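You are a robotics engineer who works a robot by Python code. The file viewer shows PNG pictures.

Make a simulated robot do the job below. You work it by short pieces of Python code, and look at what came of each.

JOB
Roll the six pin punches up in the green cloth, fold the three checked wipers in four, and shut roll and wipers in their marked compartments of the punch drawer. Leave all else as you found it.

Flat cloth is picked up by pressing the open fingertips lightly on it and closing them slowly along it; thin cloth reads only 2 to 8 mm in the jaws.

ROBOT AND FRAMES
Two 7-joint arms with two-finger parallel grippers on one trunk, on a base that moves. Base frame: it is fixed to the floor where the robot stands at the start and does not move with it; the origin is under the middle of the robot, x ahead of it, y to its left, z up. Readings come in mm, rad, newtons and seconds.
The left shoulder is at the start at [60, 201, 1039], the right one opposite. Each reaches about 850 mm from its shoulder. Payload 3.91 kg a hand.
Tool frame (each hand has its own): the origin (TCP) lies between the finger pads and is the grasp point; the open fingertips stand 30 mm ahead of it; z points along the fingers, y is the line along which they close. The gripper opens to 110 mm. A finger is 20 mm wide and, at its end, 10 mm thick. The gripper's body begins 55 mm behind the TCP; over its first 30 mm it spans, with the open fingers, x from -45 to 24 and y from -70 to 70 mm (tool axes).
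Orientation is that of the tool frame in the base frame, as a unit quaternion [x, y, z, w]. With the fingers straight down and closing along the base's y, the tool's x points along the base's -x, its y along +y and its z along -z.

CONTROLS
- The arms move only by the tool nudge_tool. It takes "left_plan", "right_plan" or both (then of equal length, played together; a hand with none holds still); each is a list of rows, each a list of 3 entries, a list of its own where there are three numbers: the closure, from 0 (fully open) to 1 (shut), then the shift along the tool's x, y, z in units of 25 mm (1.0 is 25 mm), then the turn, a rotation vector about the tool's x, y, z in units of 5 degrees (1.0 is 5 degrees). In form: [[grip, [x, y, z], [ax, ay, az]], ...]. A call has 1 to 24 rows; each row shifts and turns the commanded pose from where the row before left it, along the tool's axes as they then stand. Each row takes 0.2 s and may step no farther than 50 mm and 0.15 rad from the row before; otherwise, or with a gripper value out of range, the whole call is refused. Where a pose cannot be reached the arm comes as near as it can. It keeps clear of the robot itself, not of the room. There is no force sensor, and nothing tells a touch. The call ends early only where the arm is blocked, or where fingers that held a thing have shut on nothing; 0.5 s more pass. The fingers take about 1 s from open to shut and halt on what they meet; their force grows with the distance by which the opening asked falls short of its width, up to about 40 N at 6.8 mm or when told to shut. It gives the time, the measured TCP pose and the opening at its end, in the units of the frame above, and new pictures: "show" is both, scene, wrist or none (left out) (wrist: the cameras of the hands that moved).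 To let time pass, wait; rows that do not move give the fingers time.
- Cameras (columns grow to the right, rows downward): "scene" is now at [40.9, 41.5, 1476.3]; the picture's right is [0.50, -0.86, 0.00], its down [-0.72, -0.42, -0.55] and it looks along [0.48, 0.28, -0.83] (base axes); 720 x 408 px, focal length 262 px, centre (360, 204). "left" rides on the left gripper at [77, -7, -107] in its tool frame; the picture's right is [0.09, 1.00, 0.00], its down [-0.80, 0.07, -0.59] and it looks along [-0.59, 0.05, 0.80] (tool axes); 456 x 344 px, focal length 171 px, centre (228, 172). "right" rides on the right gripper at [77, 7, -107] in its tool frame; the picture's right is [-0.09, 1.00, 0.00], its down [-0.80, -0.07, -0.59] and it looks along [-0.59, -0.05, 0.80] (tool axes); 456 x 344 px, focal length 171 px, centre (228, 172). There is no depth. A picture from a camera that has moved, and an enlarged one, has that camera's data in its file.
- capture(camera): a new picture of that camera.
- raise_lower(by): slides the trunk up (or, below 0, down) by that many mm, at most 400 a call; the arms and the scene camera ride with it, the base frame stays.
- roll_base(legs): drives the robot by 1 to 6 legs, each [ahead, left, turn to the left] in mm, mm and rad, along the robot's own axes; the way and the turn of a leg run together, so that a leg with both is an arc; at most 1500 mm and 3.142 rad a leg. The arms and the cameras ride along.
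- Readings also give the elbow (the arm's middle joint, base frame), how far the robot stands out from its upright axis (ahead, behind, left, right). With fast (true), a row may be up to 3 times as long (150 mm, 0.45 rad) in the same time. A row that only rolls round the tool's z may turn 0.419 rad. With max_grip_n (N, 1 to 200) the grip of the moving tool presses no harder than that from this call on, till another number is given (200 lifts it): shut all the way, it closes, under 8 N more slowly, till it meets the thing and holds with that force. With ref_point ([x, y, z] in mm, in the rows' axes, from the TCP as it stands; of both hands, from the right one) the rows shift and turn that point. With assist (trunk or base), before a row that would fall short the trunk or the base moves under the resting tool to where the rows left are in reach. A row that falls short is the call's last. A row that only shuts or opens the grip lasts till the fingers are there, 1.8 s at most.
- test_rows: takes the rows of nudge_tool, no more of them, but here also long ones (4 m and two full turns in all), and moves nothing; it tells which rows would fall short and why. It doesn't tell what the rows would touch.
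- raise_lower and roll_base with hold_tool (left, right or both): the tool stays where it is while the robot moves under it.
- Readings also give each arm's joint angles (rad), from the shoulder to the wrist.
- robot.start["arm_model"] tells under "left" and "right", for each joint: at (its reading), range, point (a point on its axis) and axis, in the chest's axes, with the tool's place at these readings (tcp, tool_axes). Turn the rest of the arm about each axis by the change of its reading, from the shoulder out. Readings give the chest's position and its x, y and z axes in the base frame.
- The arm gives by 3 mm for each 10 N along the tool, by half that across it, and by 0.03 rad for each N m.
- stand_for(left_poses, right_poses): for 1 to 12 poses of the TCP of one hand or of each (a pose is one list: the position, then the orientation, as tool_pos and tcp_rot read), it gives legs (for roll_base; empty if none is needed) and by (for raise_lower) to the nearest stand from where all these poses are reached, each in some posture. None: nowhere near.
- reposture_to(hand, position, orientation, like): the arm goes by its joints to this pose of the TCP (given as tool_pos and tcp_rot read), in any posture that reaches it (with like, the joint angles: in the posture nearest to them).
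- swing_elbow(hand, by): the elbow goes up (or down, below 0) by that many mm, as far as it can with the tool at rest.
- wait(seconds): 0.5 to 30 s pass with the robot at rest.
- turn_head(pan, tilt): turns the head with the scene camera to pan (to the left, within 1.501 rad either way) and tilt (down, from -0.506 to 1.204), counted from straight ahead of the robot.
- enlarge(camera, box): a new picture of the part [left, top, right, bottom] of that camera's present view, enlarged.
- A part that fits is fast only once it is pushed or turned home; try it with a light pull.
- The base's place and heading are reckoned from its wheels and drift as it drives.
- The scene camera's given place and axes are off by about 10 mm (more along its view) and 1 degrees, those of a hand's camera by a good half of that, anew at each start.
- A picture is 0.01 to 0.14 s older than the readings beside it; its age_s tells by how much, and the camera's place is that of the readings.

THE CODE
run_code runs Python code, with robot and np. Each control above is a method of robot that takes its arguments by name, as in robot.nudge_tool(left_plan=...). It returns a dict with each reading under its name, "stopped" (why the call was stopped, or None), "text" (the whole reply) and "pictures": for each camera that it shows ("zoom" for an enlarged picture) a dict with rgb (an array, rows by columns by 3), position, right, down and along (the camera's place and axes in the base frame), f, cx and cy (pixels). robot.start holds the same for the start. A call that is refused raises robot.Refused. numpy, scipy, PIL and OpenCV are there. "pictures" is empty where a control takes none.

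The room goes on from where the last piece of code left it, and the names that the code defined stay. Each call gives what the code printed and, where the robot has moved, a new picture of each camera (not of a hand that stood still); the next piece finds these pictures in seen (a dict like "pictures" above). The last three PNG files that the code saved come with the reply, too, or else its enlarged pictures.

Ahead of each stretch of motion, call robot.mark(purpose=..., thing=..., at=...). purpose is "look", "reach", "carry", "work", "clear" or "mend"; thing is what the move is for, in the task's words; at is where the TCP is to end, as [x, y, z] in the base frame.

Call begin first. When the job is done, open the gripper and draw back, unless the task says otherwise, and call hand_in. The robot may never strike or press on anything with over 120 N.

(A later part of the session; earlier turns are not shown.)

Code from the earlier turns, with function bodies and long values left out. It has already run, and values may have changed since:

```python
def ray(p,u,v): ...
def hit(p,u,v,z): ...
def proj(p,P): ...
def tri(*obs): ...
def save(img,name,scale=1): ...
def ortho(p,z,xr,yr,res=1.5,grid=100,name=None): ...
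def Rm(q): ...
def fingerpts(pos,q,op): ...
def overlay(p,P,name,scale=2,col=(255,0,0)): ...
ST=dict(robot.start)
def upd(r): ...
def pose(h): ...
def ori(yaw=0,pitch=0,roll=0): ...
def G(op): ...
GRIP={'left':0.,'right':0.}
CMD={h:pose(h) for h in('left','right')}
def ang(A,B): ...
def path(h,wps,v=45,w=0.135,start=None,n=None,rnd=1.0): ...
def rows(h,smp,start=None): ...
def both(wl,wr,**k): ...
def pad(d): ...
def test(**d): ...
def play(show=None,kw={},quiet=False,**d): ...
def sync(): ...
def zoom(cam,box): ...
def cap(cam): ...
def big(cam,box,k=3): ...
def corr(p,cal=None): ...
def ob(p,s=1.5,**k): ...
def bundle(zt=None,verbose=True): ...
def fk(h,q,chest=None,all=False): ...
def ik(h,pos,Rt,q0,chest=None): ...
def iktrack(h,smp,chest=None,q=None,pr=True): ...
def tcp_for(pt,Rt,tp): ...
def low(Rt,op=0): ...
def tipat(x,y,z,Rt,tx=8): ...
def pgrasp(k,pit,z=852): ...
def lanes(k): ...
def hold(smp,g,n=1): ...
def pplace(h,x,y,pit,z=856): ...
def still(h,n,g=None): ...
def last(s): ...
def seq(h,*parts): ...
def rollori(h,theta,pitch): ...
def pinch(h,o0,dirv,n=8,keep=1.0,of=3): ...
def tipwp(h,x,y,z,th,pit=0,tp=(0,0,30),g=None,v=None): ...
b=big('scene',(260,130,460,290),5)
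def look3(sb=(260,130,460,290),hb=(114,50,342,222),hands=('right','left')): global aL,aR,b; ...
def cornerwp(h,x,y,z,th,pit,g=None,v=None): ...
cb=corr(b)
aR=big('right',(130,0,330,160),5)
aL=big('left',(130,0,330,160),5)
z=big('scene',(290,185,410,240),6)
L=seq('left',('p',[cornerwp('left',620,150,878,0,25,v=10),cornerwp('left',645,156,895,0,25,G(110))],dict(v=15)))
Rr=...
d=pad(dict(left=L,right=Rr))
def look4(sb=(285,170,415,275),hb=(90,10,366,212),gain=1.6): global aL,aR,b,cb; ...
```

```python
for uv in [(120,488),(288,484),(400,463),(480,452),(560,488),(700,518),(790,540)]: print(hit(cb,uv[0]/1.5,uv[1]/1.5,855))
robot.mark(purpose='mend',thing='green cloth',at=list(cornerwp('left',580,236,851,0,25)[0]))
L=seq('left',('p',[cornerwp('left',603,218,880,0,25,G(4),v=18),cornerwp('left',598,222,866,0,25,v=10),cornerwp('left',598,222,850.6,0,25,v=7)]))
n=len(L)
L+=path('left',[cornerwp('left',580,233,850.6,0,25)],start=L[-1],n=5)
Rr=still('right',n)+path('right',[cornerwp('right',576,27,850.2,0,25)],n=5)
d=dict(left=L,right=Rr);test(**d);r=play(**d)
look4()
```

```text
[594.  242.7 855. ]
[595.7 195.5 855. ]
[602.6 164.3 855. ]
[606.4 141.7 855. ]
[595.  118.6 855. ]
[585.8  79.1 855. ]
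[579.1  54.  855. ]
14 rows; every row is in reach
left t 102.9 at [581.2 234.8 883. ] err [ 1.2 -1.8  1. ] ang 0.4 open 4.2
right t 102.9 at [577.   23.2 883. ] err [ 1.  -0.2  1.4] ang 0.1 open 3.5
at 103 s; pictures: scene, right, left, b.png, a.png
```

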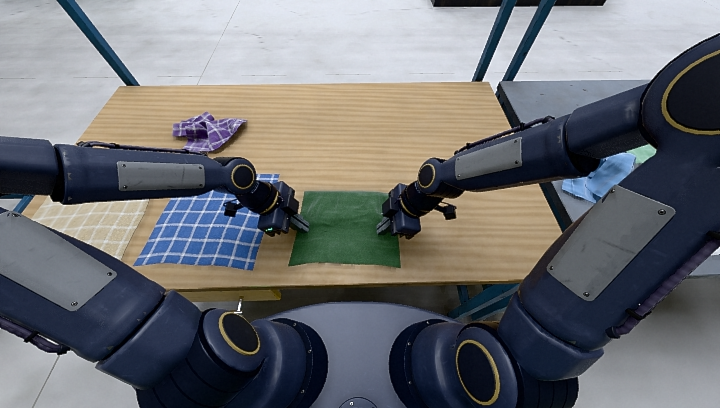

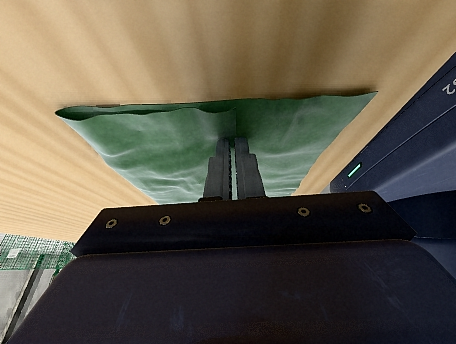

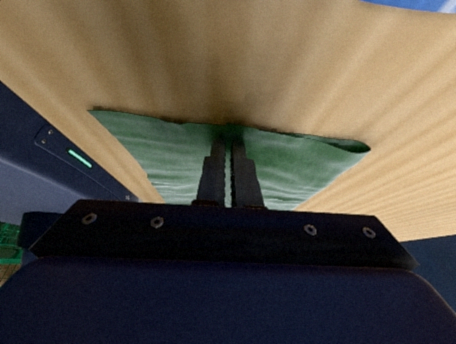

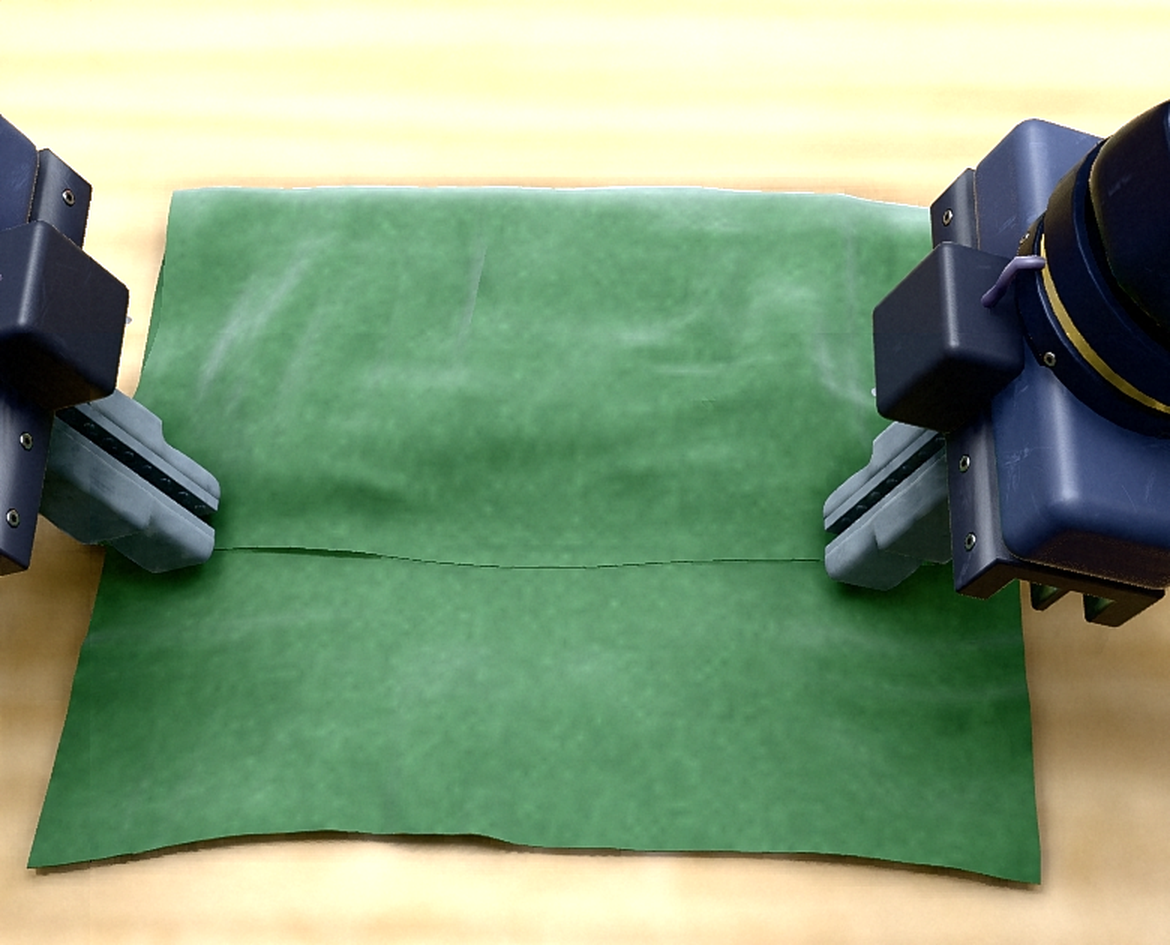

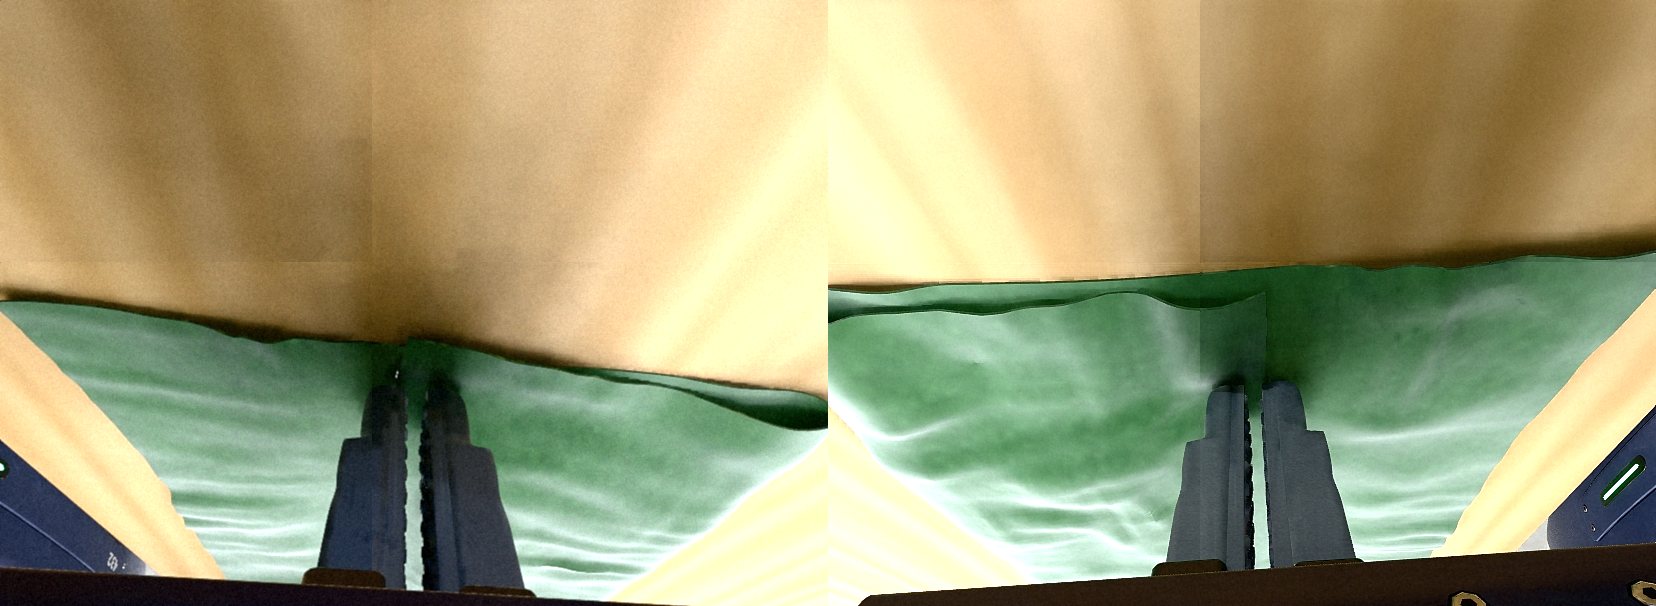

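```python
for uv in [(220,550),(350,552),(540,568),(700,561),(820,560),(540,186),(540,480),(350,505)]: print(hit(cb,uv[0]/1.5,uv[1]/1.5,855))
robot.mark(purpose='reach',thing='green cloth with punches',at=list(cornerwp('right',655,89,853,0,25)[0]))
d={}
for h,y0,y,xc in(('left',233,150,648),('right',27,89,653)):
    x0=CMD[h][0][0]
    d[h]=seq(h,('p',[cornerwp(h,x0,y0,868,0,25,v=12),cornerwp(h,xc-8,y+(y0-y)*0.15,890,0,25,G(110),v=22),cornerwp(h,xc,y,880,0,25,v=10),cornerwp(h,xc,y,853,0,25,v=8)]))
d=pad(d);test(**d);r=play(**d)
robot.mark(purpose='work',thing='green cloth with punches',at=list(cornerwp('right',672,89,853,0,25)[0]))
d={}
ops=[104,98,93,88,84,80,77]
for h,y,xc in(('left',150,648),('right',89,653)):
    d[h]=[cornerwp(h,x,y,853,0,25,G(o)) for o,x in zip(ops,np.linspace(xc,673,8)[1:])]
r=play(**d)
look4()
```

```text
[574.6 212.4 855. ]
[574.3 176.3 855. ]
[569.8 123.4 855. ]
[572.3  79.1 855. ]
[572.8  45.8 855. ]
[698.9 127.9 855. ]
[597.3 124.3 855. ]
[588.9 177.5 855. ]
12 rows; every row is in reach
left t 105.6 at [647.9 153.2 884.6] err [-0.1 -0.4  0.2] ang 0.2 open 109.8
right t 105.6 at [653.6  84.5 885.1] err [ 0.6 -0.9  0.7] ang 0.3 open 110.0
left t 107.8 at [673.5 153.2 884.4] err [ 0.5 -0.4 -0. ] ang 0.3 open 77.0
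right t 107.8 at [674.   84.5 885.4] err [ 1.  -0.9  1. ] ang 0.3 open 77.5
at 108 s; pictures: scene, right, left, b.png, a.png
```

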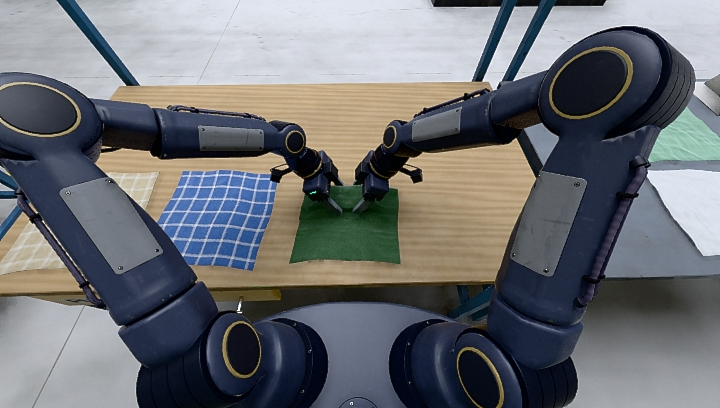

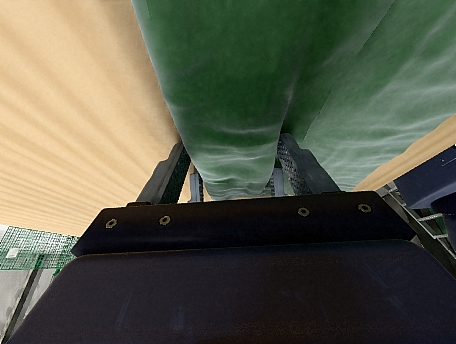

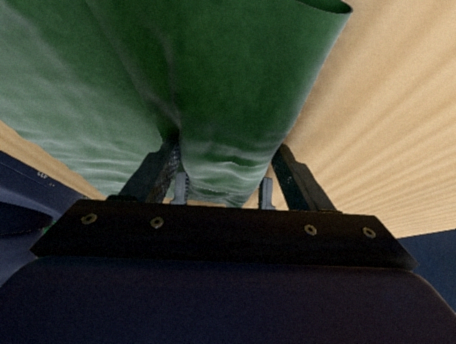

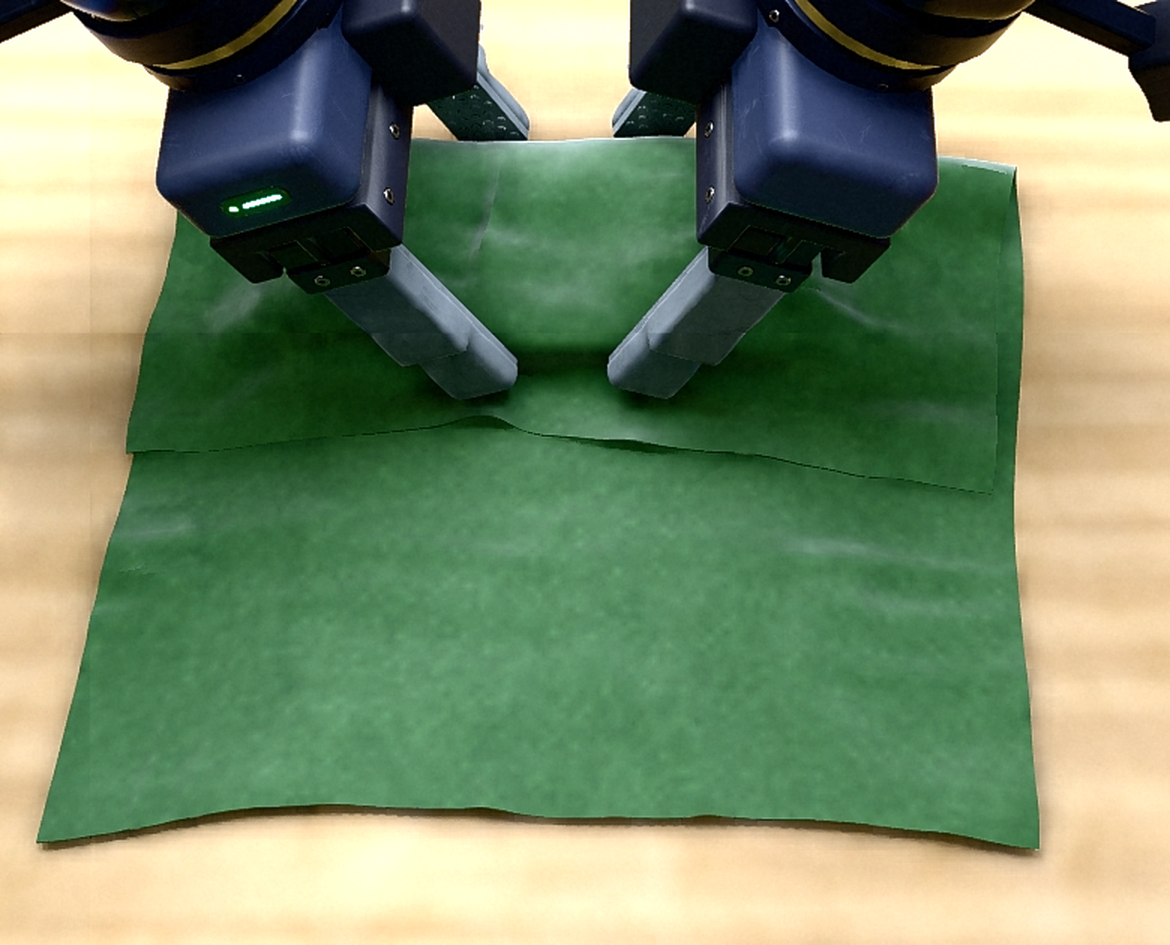

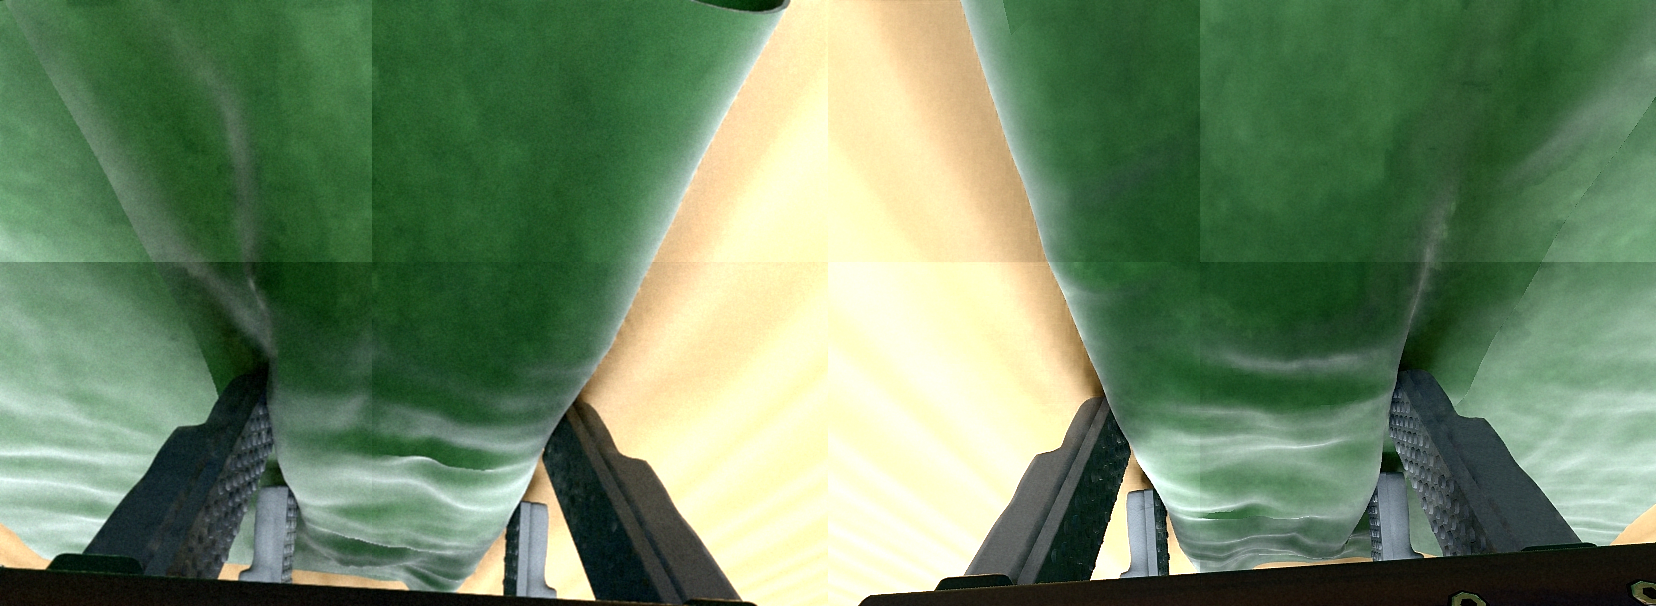

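```python
d={}
for h,y in(('left',150),('right',89)):
    d[h]=[cornerwp(h,x,y,z,0,25,G(46)) for x,z in[(673,853),(673.5,856),(674,859),(675,862),(677,865)]]
r=play(**d,kw=dict(max_grip_n=3.5))
look4()
```

```text
left t 110.1 at [677.5 153.2 896.5] err [ 0.5 -0.4  0.1] ang 0.4 open 65.5
right t 110.1 at [678.   85.1 897.1] err [ 1.  -0.3  0.7] ang 0.2 open 60.0
STOPPED stopped in row 5 (right hand): the held thing left the tool; the commanded pose is now the measured one
time: 110.1
left_tool_pos: [677.5, 153.2, 896.5]
left_tcp_rot: [0.69, 0.69, -0.156, 0.152]
left_opening: 65.5
left_joint angles: [0.33, 0.754, 0.66, 1.833, -0.531, 0.73, -0.981]
left_elbow: [504.0, 444.0, 1245.0]
right_tool_pos: [678.0, 85.1, 897.1]
right_tcp_rot: [0.692, -0.689, -0.153, -0.153]
right_opening: 60.0
right_joint angles: [-0.23, 0.721, 0.093, 1.784, 0.037, 0.613, -1.304]
right_elbow: [503.0, -153.0, 1295.0]
left joints allow a turn about the tool's z of: [2.443, -5.236]
right joints allow a turn about the tool's z of: [5.061, -2.618]
trunk travel left (down, up): [-483.0, 107.0]
robot x, y, heading: [224.6, 85.6, -0.001]
stands out: [510.0, 290.0, 430.0, 310.0]
chest position: [227.6, 87.4, 1038.8]
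chest axes: [[1.0, 0.0015, -0.0022], [-0.0015, 1.0, -0.0004], [0.0022, 0.0004, 1.0]]
head pan, tilt: [0.002, 1.0]
stopped in row 5 (right hand): the held thing left the tool; the commanded pose is now the measured one
Traceback (most recent call last):
  File "code42", line 5, in <module>
    r=play(**d,kw=dict(max_grip_n=3.5))
  File "code7", line 71, in play
    raise RuntimeError('stopped')
RuntimeError: stopped
at 110 s; pictures: scene, right, left
```

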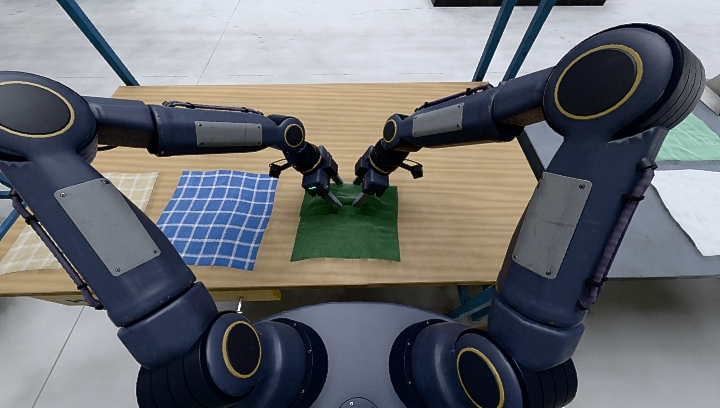

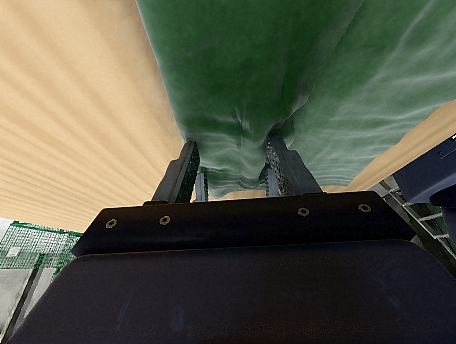

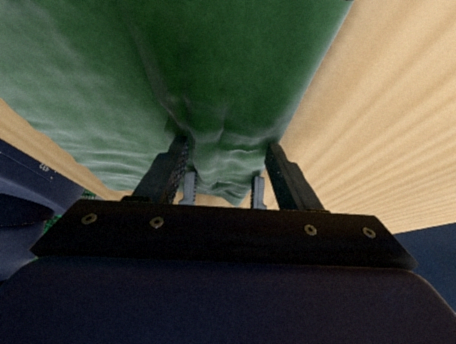

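```python
GRIP['left']=G(46);GRIP['right']=G(46)
look4()
for h in('left','right'): print(robot.capture(camera=h)['text'])
```

```text
taken
taken
at 111 s; pictures: b.png, a.png
```

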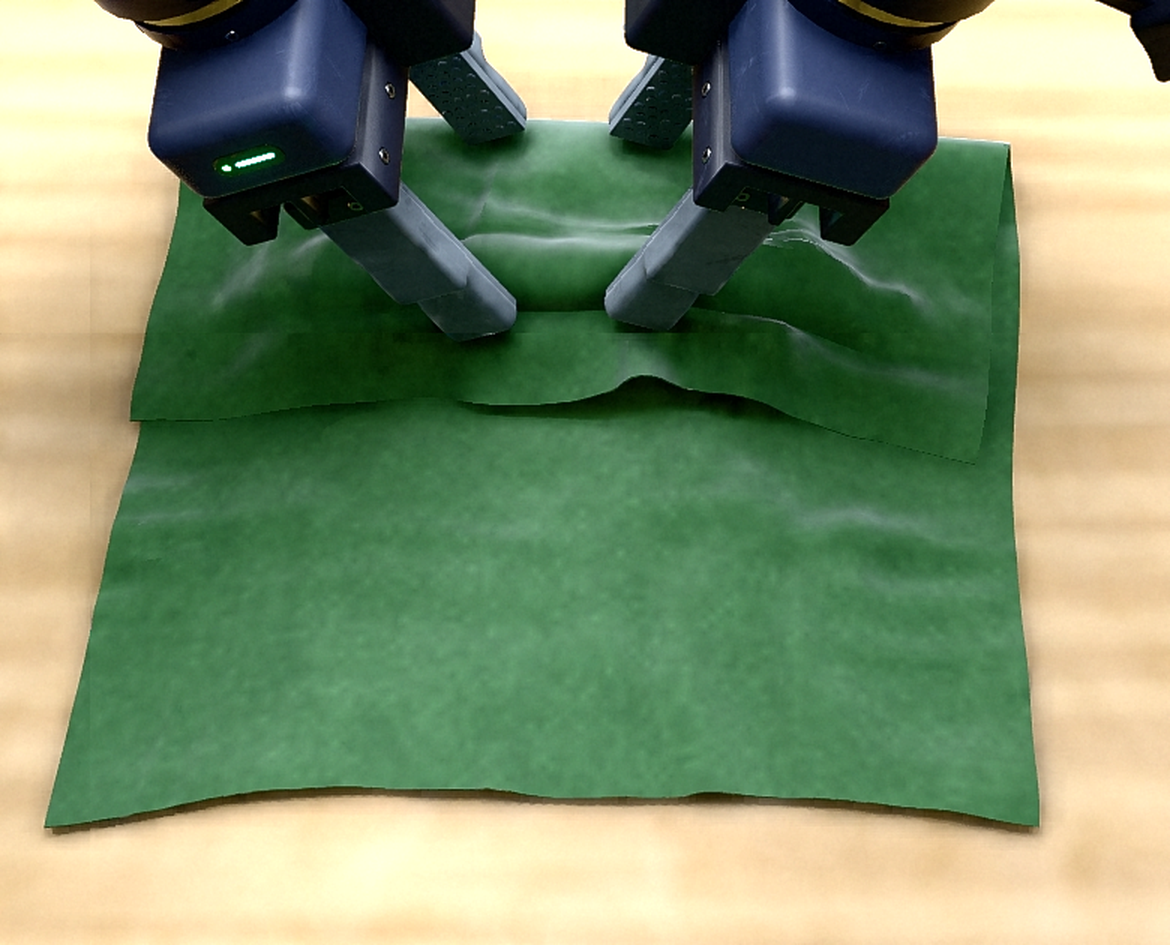

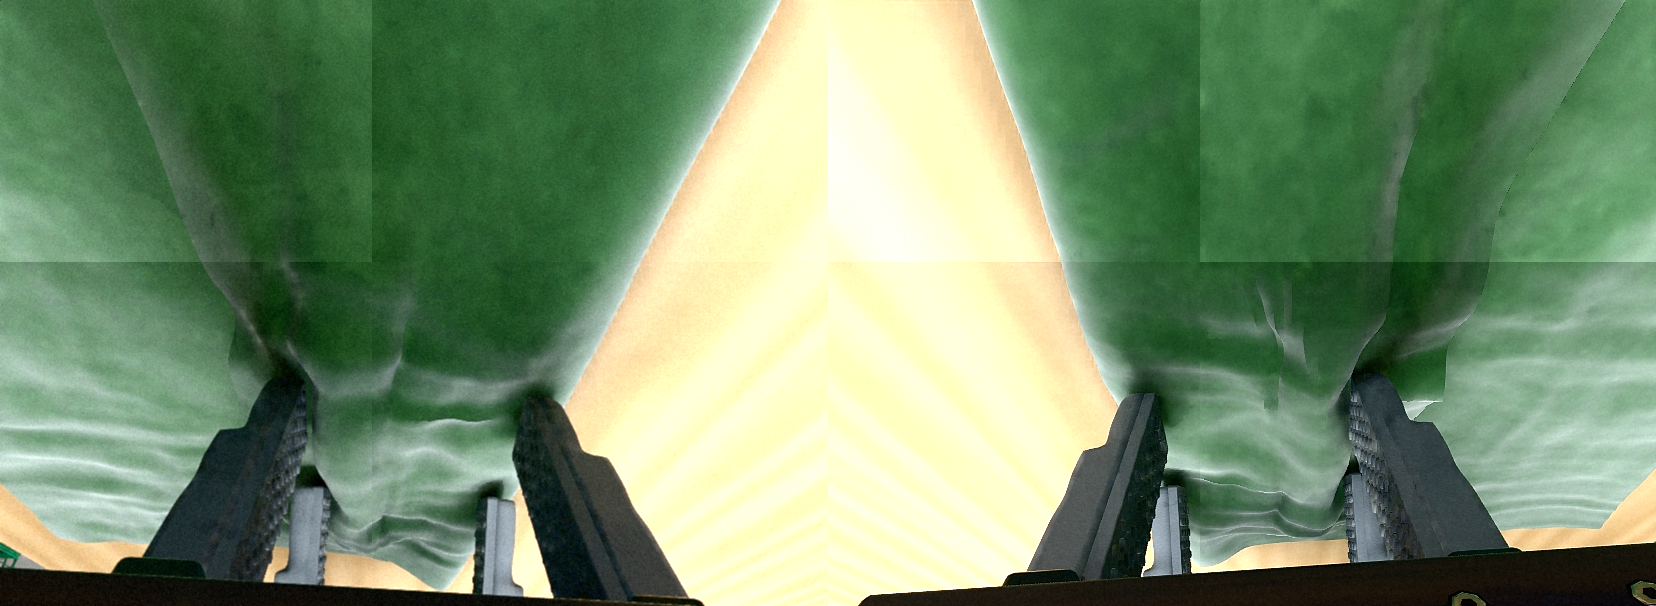

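```python
for uv in [(570,120),(570,240),(570,310),(570,400),(560,792)]: print(hit(cb,uv[0]/1.5,uv[1]/1.5,860),hit(cb,uv[0]/1.5,uv[1]/1.5,872))
robot.mark(purpose='work',thing='green cloth with punches',at=list(cornerwp('right',690,89,853,0,25)[0]))
d={}
for h,y in(('left',150),('right',89)):
    d[h]=[cornerwp(h,680,y,868,0,25,G(70)),cornerwp(h,683,y,868,0,25,G(84))]*1+[cornerwp(h,683,y,z,0,25,G(84)) for z in(868,862,856,853)]
r=play(**d,kw=dict(max_grip_n=4))
look4()
```

```text
[720.8 119.3 860. ] [711.8 118.7 872. ]
[676.2 118.1 860. ] [668.2 117.4 872. ]
[651.5 117.3 860. ] [644.  116.7 872. ]
[621.1 116.5 860. ] [614.2 115.9 872. ]
[503.6 115.7 860. ] [499.1 115.1 872. ]
left t 112.2 at [683.1 153.5 884.6] err [ 0.1 -0.1  0.2] ang 0.4 open 83.8
right t 112.2 at [683.2  85.  884.6] err [ 0.2 -0.4  0.2] ang 0.3 open 84.0
at 112 s; pictures: scene, right, left, b.png, a.png
```

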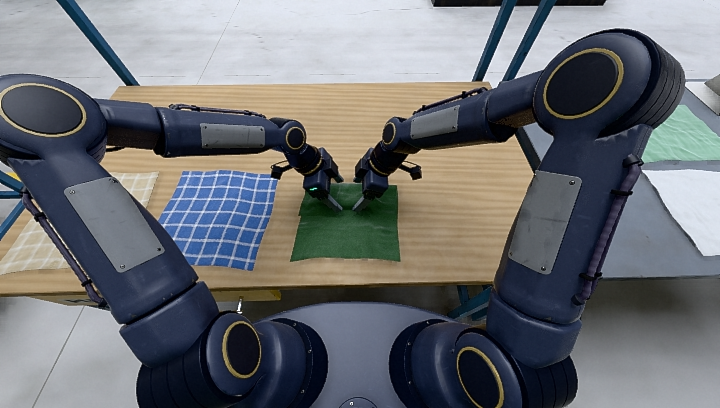

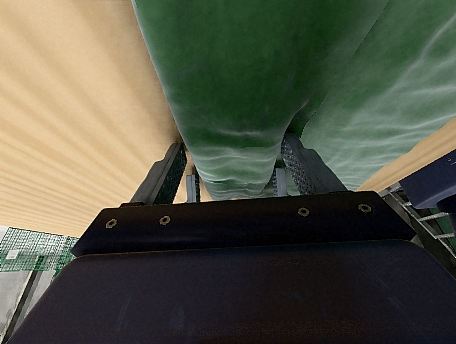

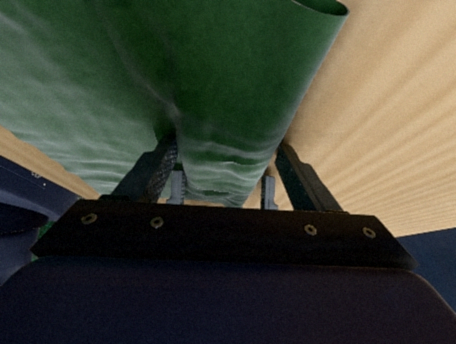

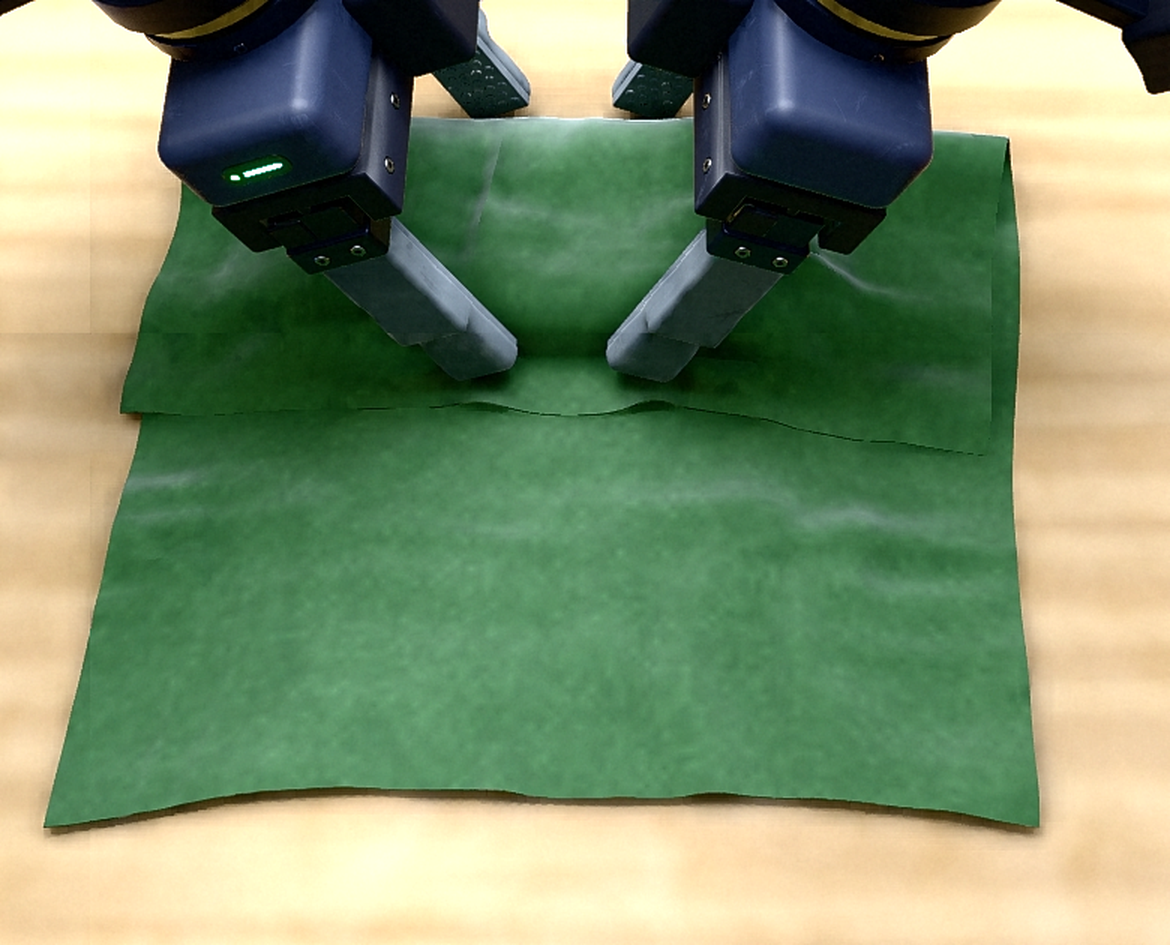

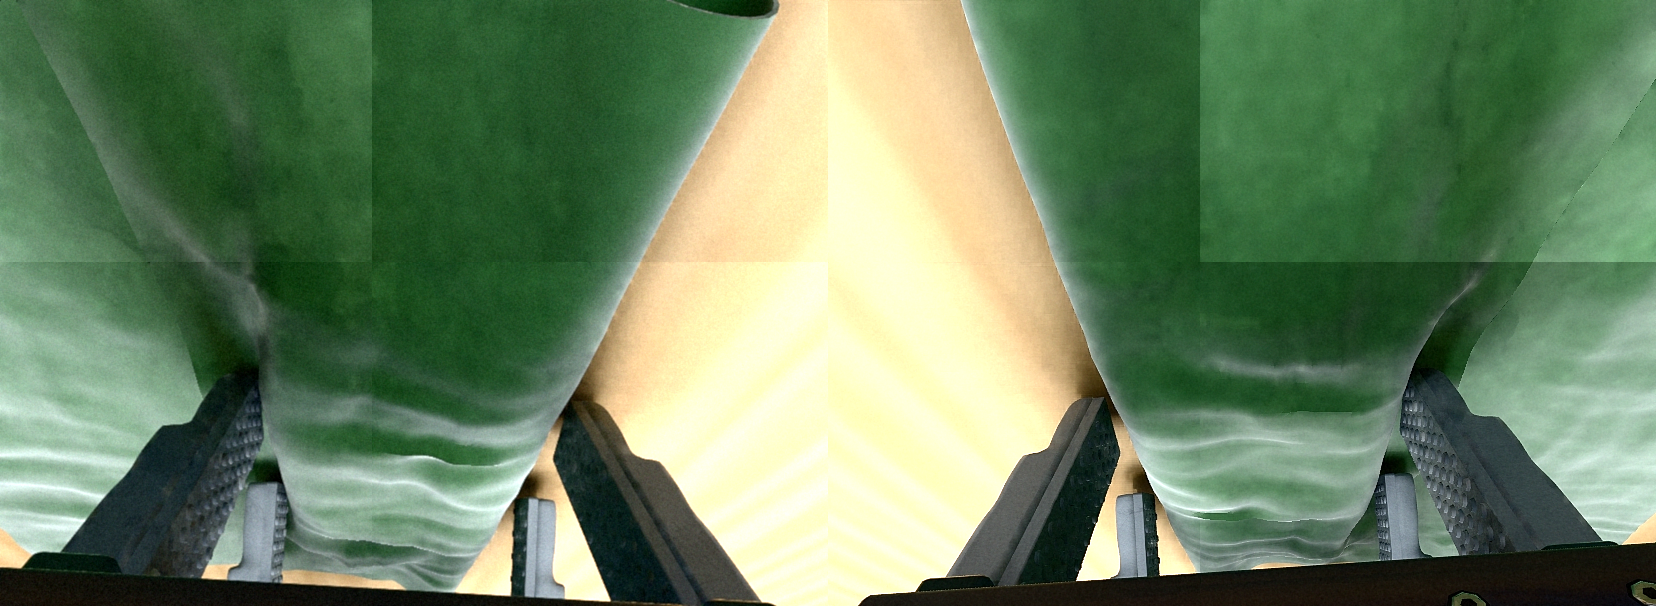

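```python
def rearwp(h,x,y,z,th,op,g=None,pit=25):
    s=1 if h=='left' else -1
    return tipwp(h,x,y,z,th,pit,(10,s*op/2,30),G(op) if g is None else g)
def tryplay(**k):
    try: return play(**k)
    except RuntimeError:
        sync()
        for h in('left','right'):
            if h in k: GRIP[h]=G(ST[h+'_opening'])
d={}
for h,y in(('left',150),('right',89)):
    d[h]=[rearwp(h,722,y,853,0,78,G(70))]+[rearwp(h,722,y,853-0.1*t,t,o,G(min(70,o-4))) for t,o in[(-3,77),(-6,75),(-9,72),(-11,67),(-12.5,62),(-13.5,58),(-14,57)]]
r=tryplay(**d,kw=dict(max_grip_n=4.5))
look4()
```

```text
left t 115.3 at [701.9 153.3 891.7] err [-0.  -0.3 -0.1] ang 0.1 open 60.2
right t 115.3 at [702.3  85.4 891.6] err [ 0.4  0.  -0.2] ang 0.3 open 60.0
at 115 s; pictures: scene, right, left, b.png, a.png
```

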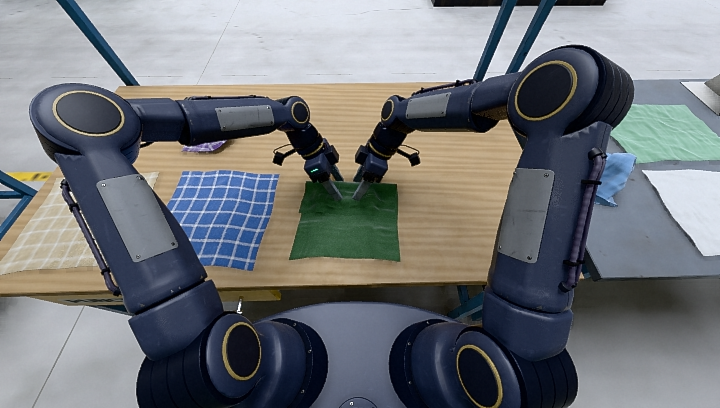

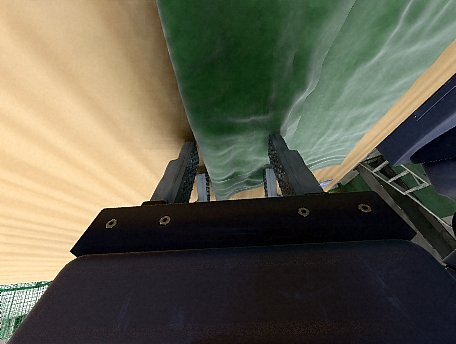

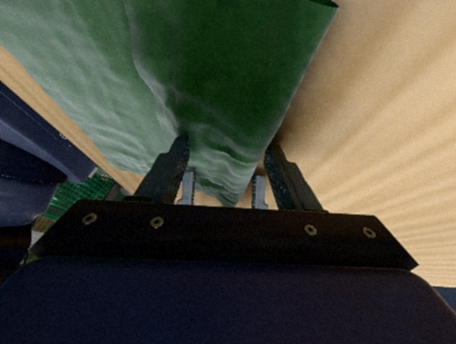

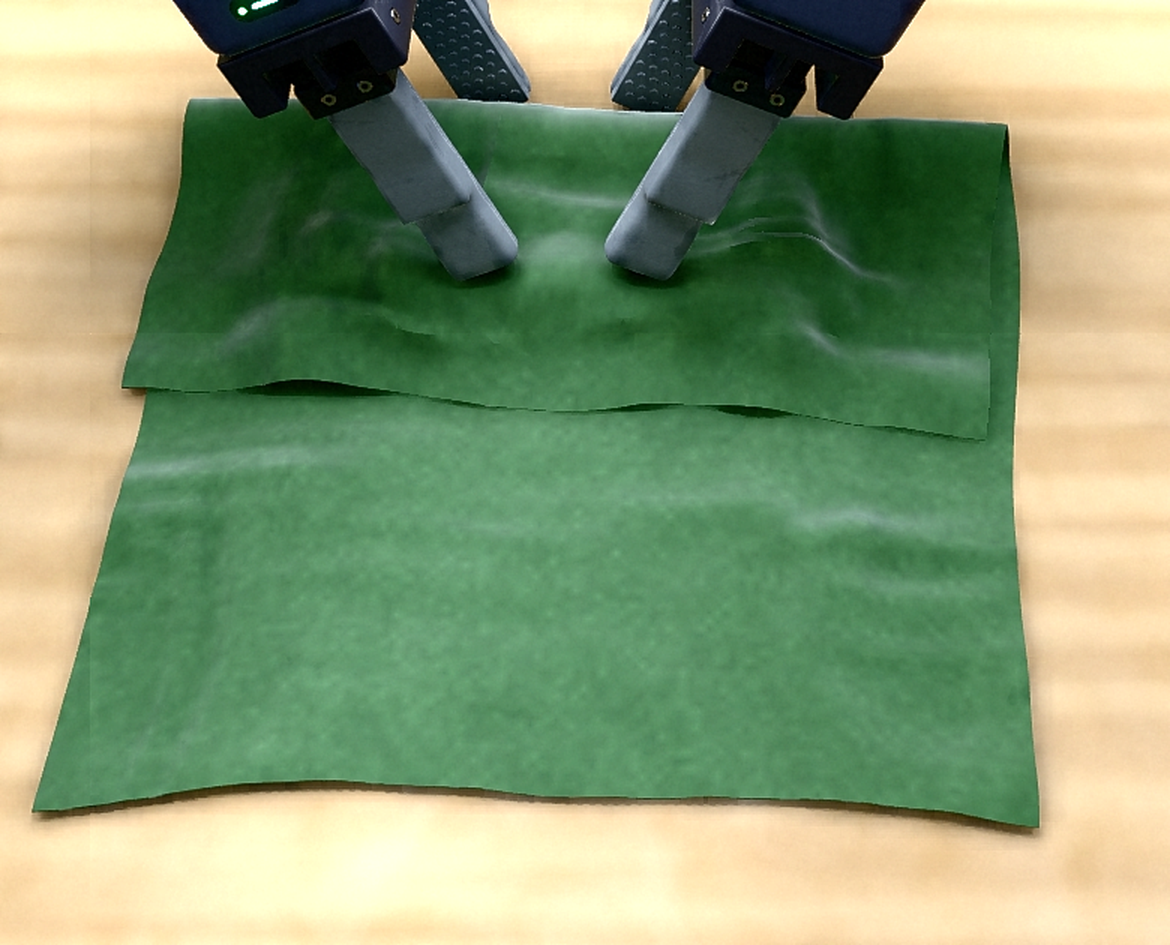

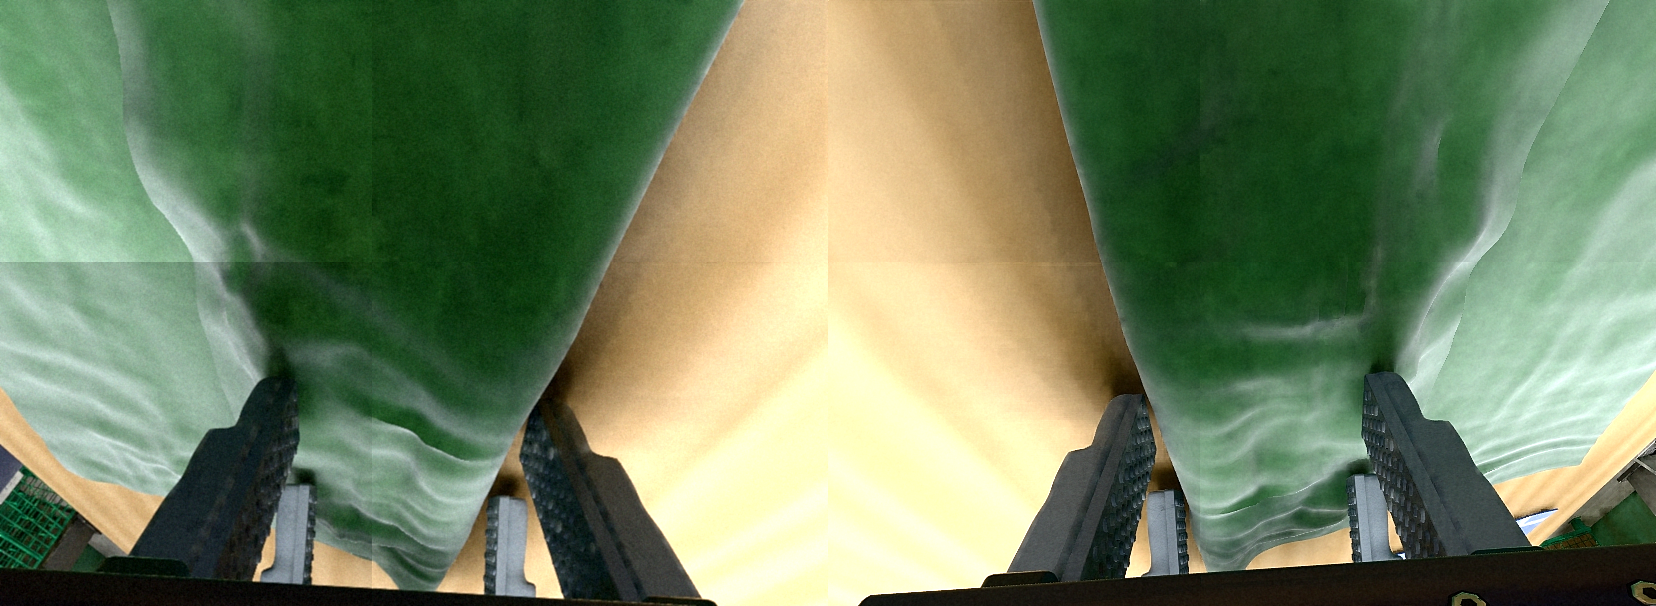

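```python
for uv in [(420,101),(570,108),(700,114),(400,325),(570,330),(700,335),(560,410),(560,795)]: print(hit(cb,uv[0]/1.5,uv[1]/1.5,857))
print(ST['left_joint angles'],ST['right_joint angles'])
for h,y in(('left',140),('right',98)):
    for x in(680,720):
        wps=[cornerwp(h,x,y,860,0,25),cornerwp(h,x,y,890,30,25),cornerwp(h,x,y,895,60,25)]
        s=path(h,wps);print(h,x);iktrack(h,s);test(**{h:s})
    wps=[cornerwp(h,700,y,875,-50,25)];s=path(h,wps);iktrack(h,s);test(**{h:s})
```

```text
[730.1 166.6 857. ]
[727.8 119.7 857. ]
[725.9  79.2 857. ]
[648.  167.3 857. ]
[646.6 117.4 857. ]
[645.2  79.2 857. ]
[619.7 119.5 857. ]
[504.2 115.9 857. ]
[0.295, 0.908, 0.654, 1.559, -0.424, 1.047, -1.021] [-0.178, 0.871, 0.108, 1.506, 0.082, 0.96, -1.274]
left 680
left q [-0.64, 0.77, -0.47, 2.47, -0.22, -1.04, -1.34] err 0.1 margin 0.19 elbow [ 475.4  240.2 1315.1]
11 rows; every row is in reach
left 720
left q [-0.56, 0.76, -0.43, 2.34, -0.27, -0.93, -1.33] err 0.1 margin 0.31 elbow [ 484.5  256.2 1311. ]
11 rows; every row is in reach
left q [0.17, 1.28, 0.61, 0.91, -0.2, 1.78, -0.91] err 0.0 margin 0.23 elbow [ 605.5  371.4 1111.2]
6 rows; every row is in reach
right 680
right q [-0.75, 0.83, -0.31, 2.38, 0.08, -0.97, -1.43] err 0.0 margin 0.27 elbow [ 468.8  -34.5 1311.9]
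11 rows; every row is in reach
right 720
right q [-0.64, 0.82, -0.27, 2.27, 0.02, -0.87, -1.47] err 0.0 margin 0.39 elbow [ 485.3  -55.1 1305.6]
11 rows; every row is in reach
right q [-0.13, 1.28, 0.13, 0.84, 0.23, 1.75, -1.05] err 0.0 margin 0.26 elbow [ 607.7 -108.8 1144.4]
6 rows; every row is in reach
at 115 s; pictures: scene
```

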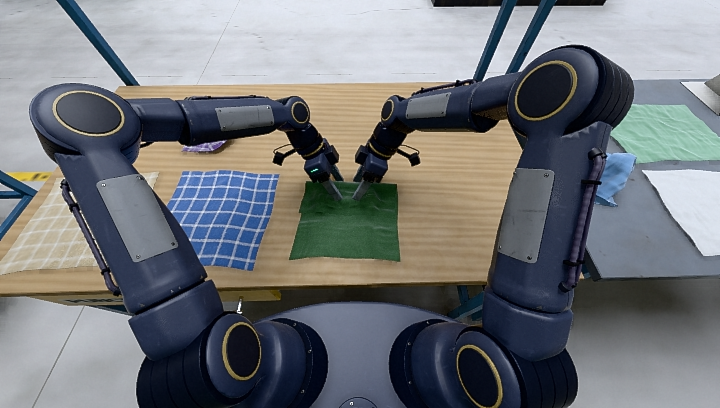

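```python
robot.mark(purpose='reach',thing='green cloth with punches',at=list(cornerwp('right',687,100,853,0,20)[0]))
for h in('left','right'): GRIP[h]=G(60)
Rr=seq('right',('p',[cornerwp('right',689,92,872,-8,23,G(80)),cornerwp('right',686,100,871,0,20,G(94))],dict(v=8,w=0.07)),('w',1),('p',[cornerwp('right',686,100,852.8,0,20)],dict(v=7)))
L=seq('left',('p',[cornerwp('left',692,152,875,-14,25,G(70),v=10),tipwp('left',765,150,975,-30,12,g=G(36))],dict(v=18)))
d=pad(dict(left=L,right=Rr));test(**d);r=play(**d,kw=dict(max_grip_n=25))
r=play(right=[cornerwp('right',686,100,852.8,0,20,G(66))])
look4()
```

```text
10 rows; every row is in reach
left t 117.9 at [ 779.9  156.3 1000.4] err [ 0.2  0.1 -0. ] ang 0.4 open 36.5
right t 117.9 at [686.1  99.  884.7] err [ 0.1 -0.1  0.3] ang 0.3 open 94.2
right t 119.2 at [686.   99.1 884.7] err [ 0.  -0.   0.3] ang 0.4 open 76.5
at 119 s; pictures: scene, right, left, b.png, a.png
```

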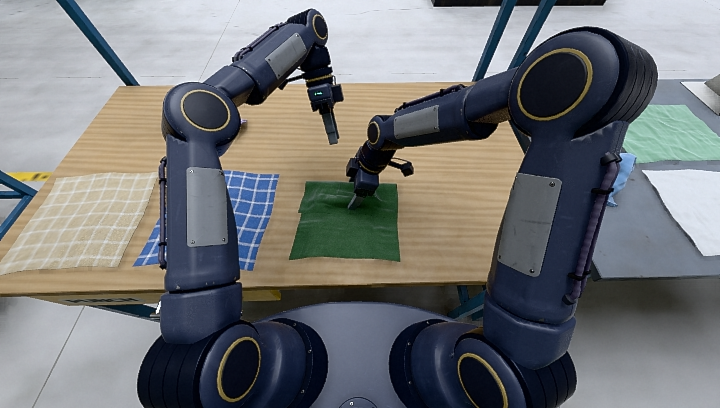

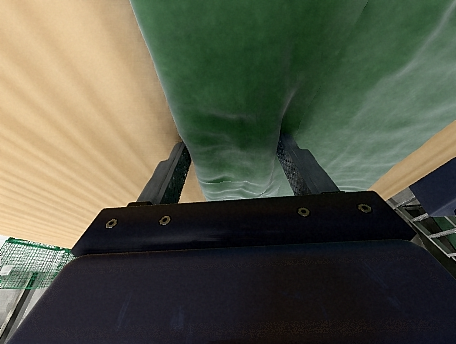

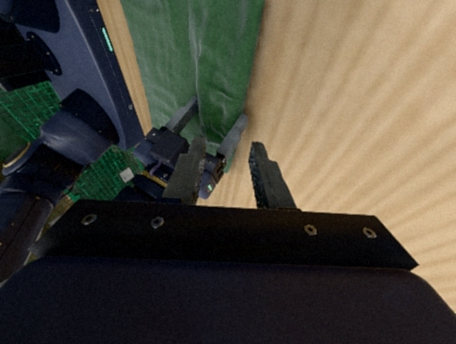

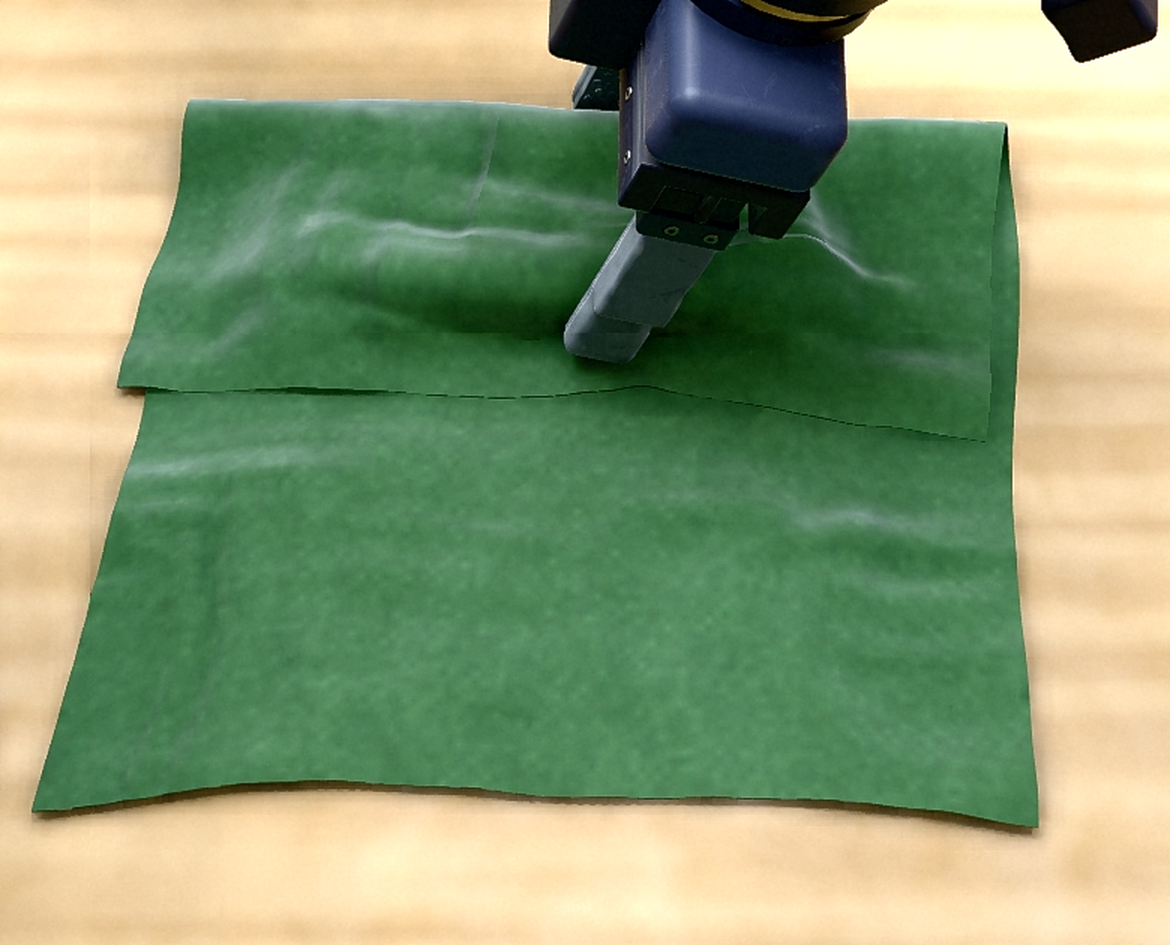

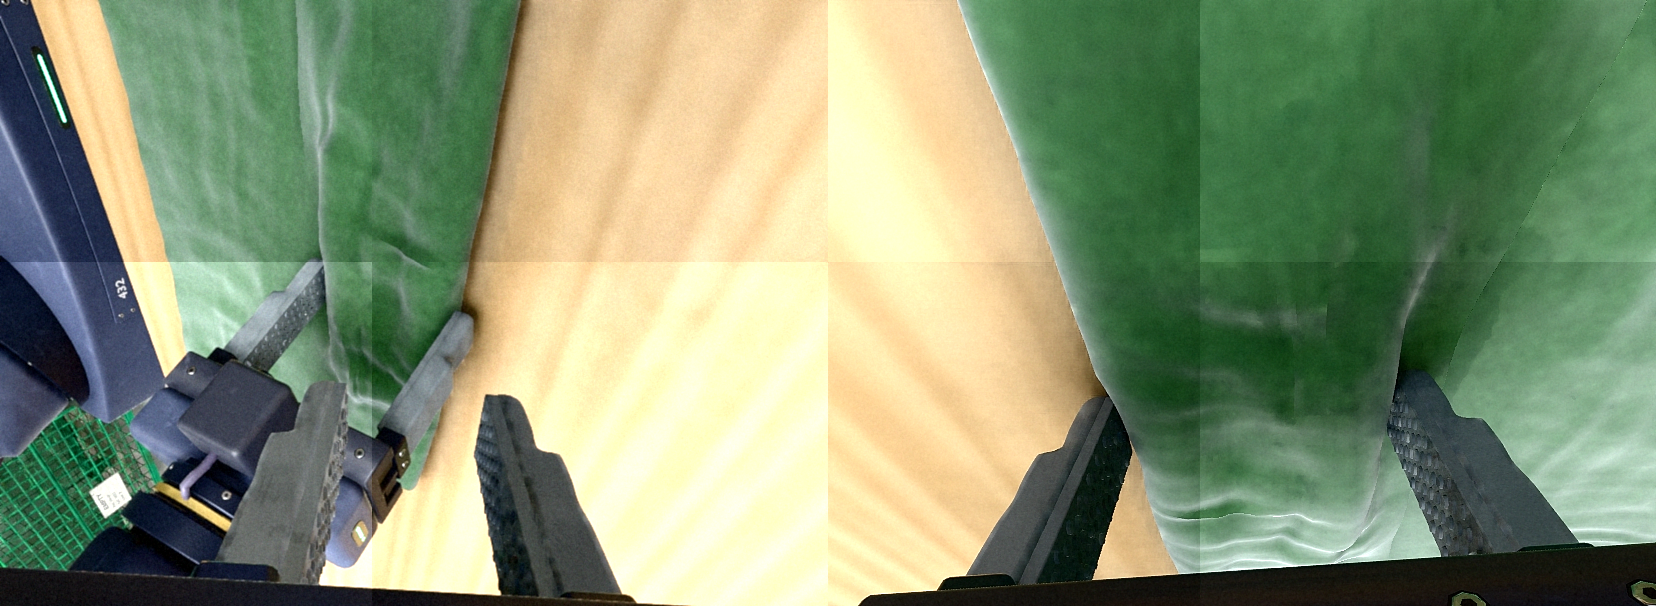

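```python
ths=[2,6,11,17,23,29,35,41,47,53,57,60]
Rr=[cornerwp('right',686+14*t/60-10*np.sin(np.pi*t/60),100,853.3+52.5*np.sin(np.radians(t)),t,20,G(66)) for t in ths]
robot.mark(purpose='work',thing='green cloth with punches',at=list(Rr[-1][0]))
test(right=Rr);r=play(right=Rr,kw=dict(max_grip_n=30))
print(ST['right_joint angles'],ST['right_elbow'])
look4(sb=(285,150,415,275))
```

```text
12 rows; every row is in reach
right t 120.6 at [670.6  99.2 902.4] err [ -2.    0.1 -12.2] ang 38.7 open 66.5
STOPPED stopped in row 5 (right hand): the held thing left the tool; the commanded pose is now the measured one
time: 120.6
left_tool_pos: [779.9, 156.1, 1000.5]
left_tcp_rot: [0.66, 0.699, -0.255, -0.108]
left_opening: 36.5
left_joint angles: [-0.045, 1.134, 0.567, 0.672, -0.408, 1.93, -1.023]
left_elbow: [591.0, 325.0, 1178.1]
right_tool_pos: [670.6, 99.2, 902.4]
right_tcp_rot: [0.707, -0.662, 0.009, -0.248]
right_opening: 66.5
right_joint angles: [-0.593, 0.654, -0.18, 2.019, -0.194, 0.155, -1.044]
right_elbow: [456.0, -98.0, 1330.0]
right joints allow a turn about the tool's z of: [5.411, -2.967]
trunk travel left (down, up): [-483.0, 107.0]
robot x, y, heading: [224.6, 85.6, -0.001]
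stands out: [720.0, 290.0, 320.0, 300.0]
chest position: [228.0, 87.2, 1038.8]
chest axes: [[1.0, 0.0015, -0.0025], [-0.0015, 1.0, -0.0001], [0.0025, 0.0001, 1.0]]
head pan, tilt: [0.002, 1.0]
stopped in row 5 (right hand): the held thing left the tool; the commanded pose is now the measured one
Traceback (most recent call last):
  File "code48", line 5, in <module>
    test(right=Rr);r=play(right=Rr,kw=dict(max_grip_n=30))
                     ~~~~^^^^^^^^^^^^^^^^^^^^^^^^^^^^^^^^^
  File "code7", line 71, in play
    raise RuntimeError('stopped')
RuntimeError: stopped
at 121 s; pictures: scene, right
```

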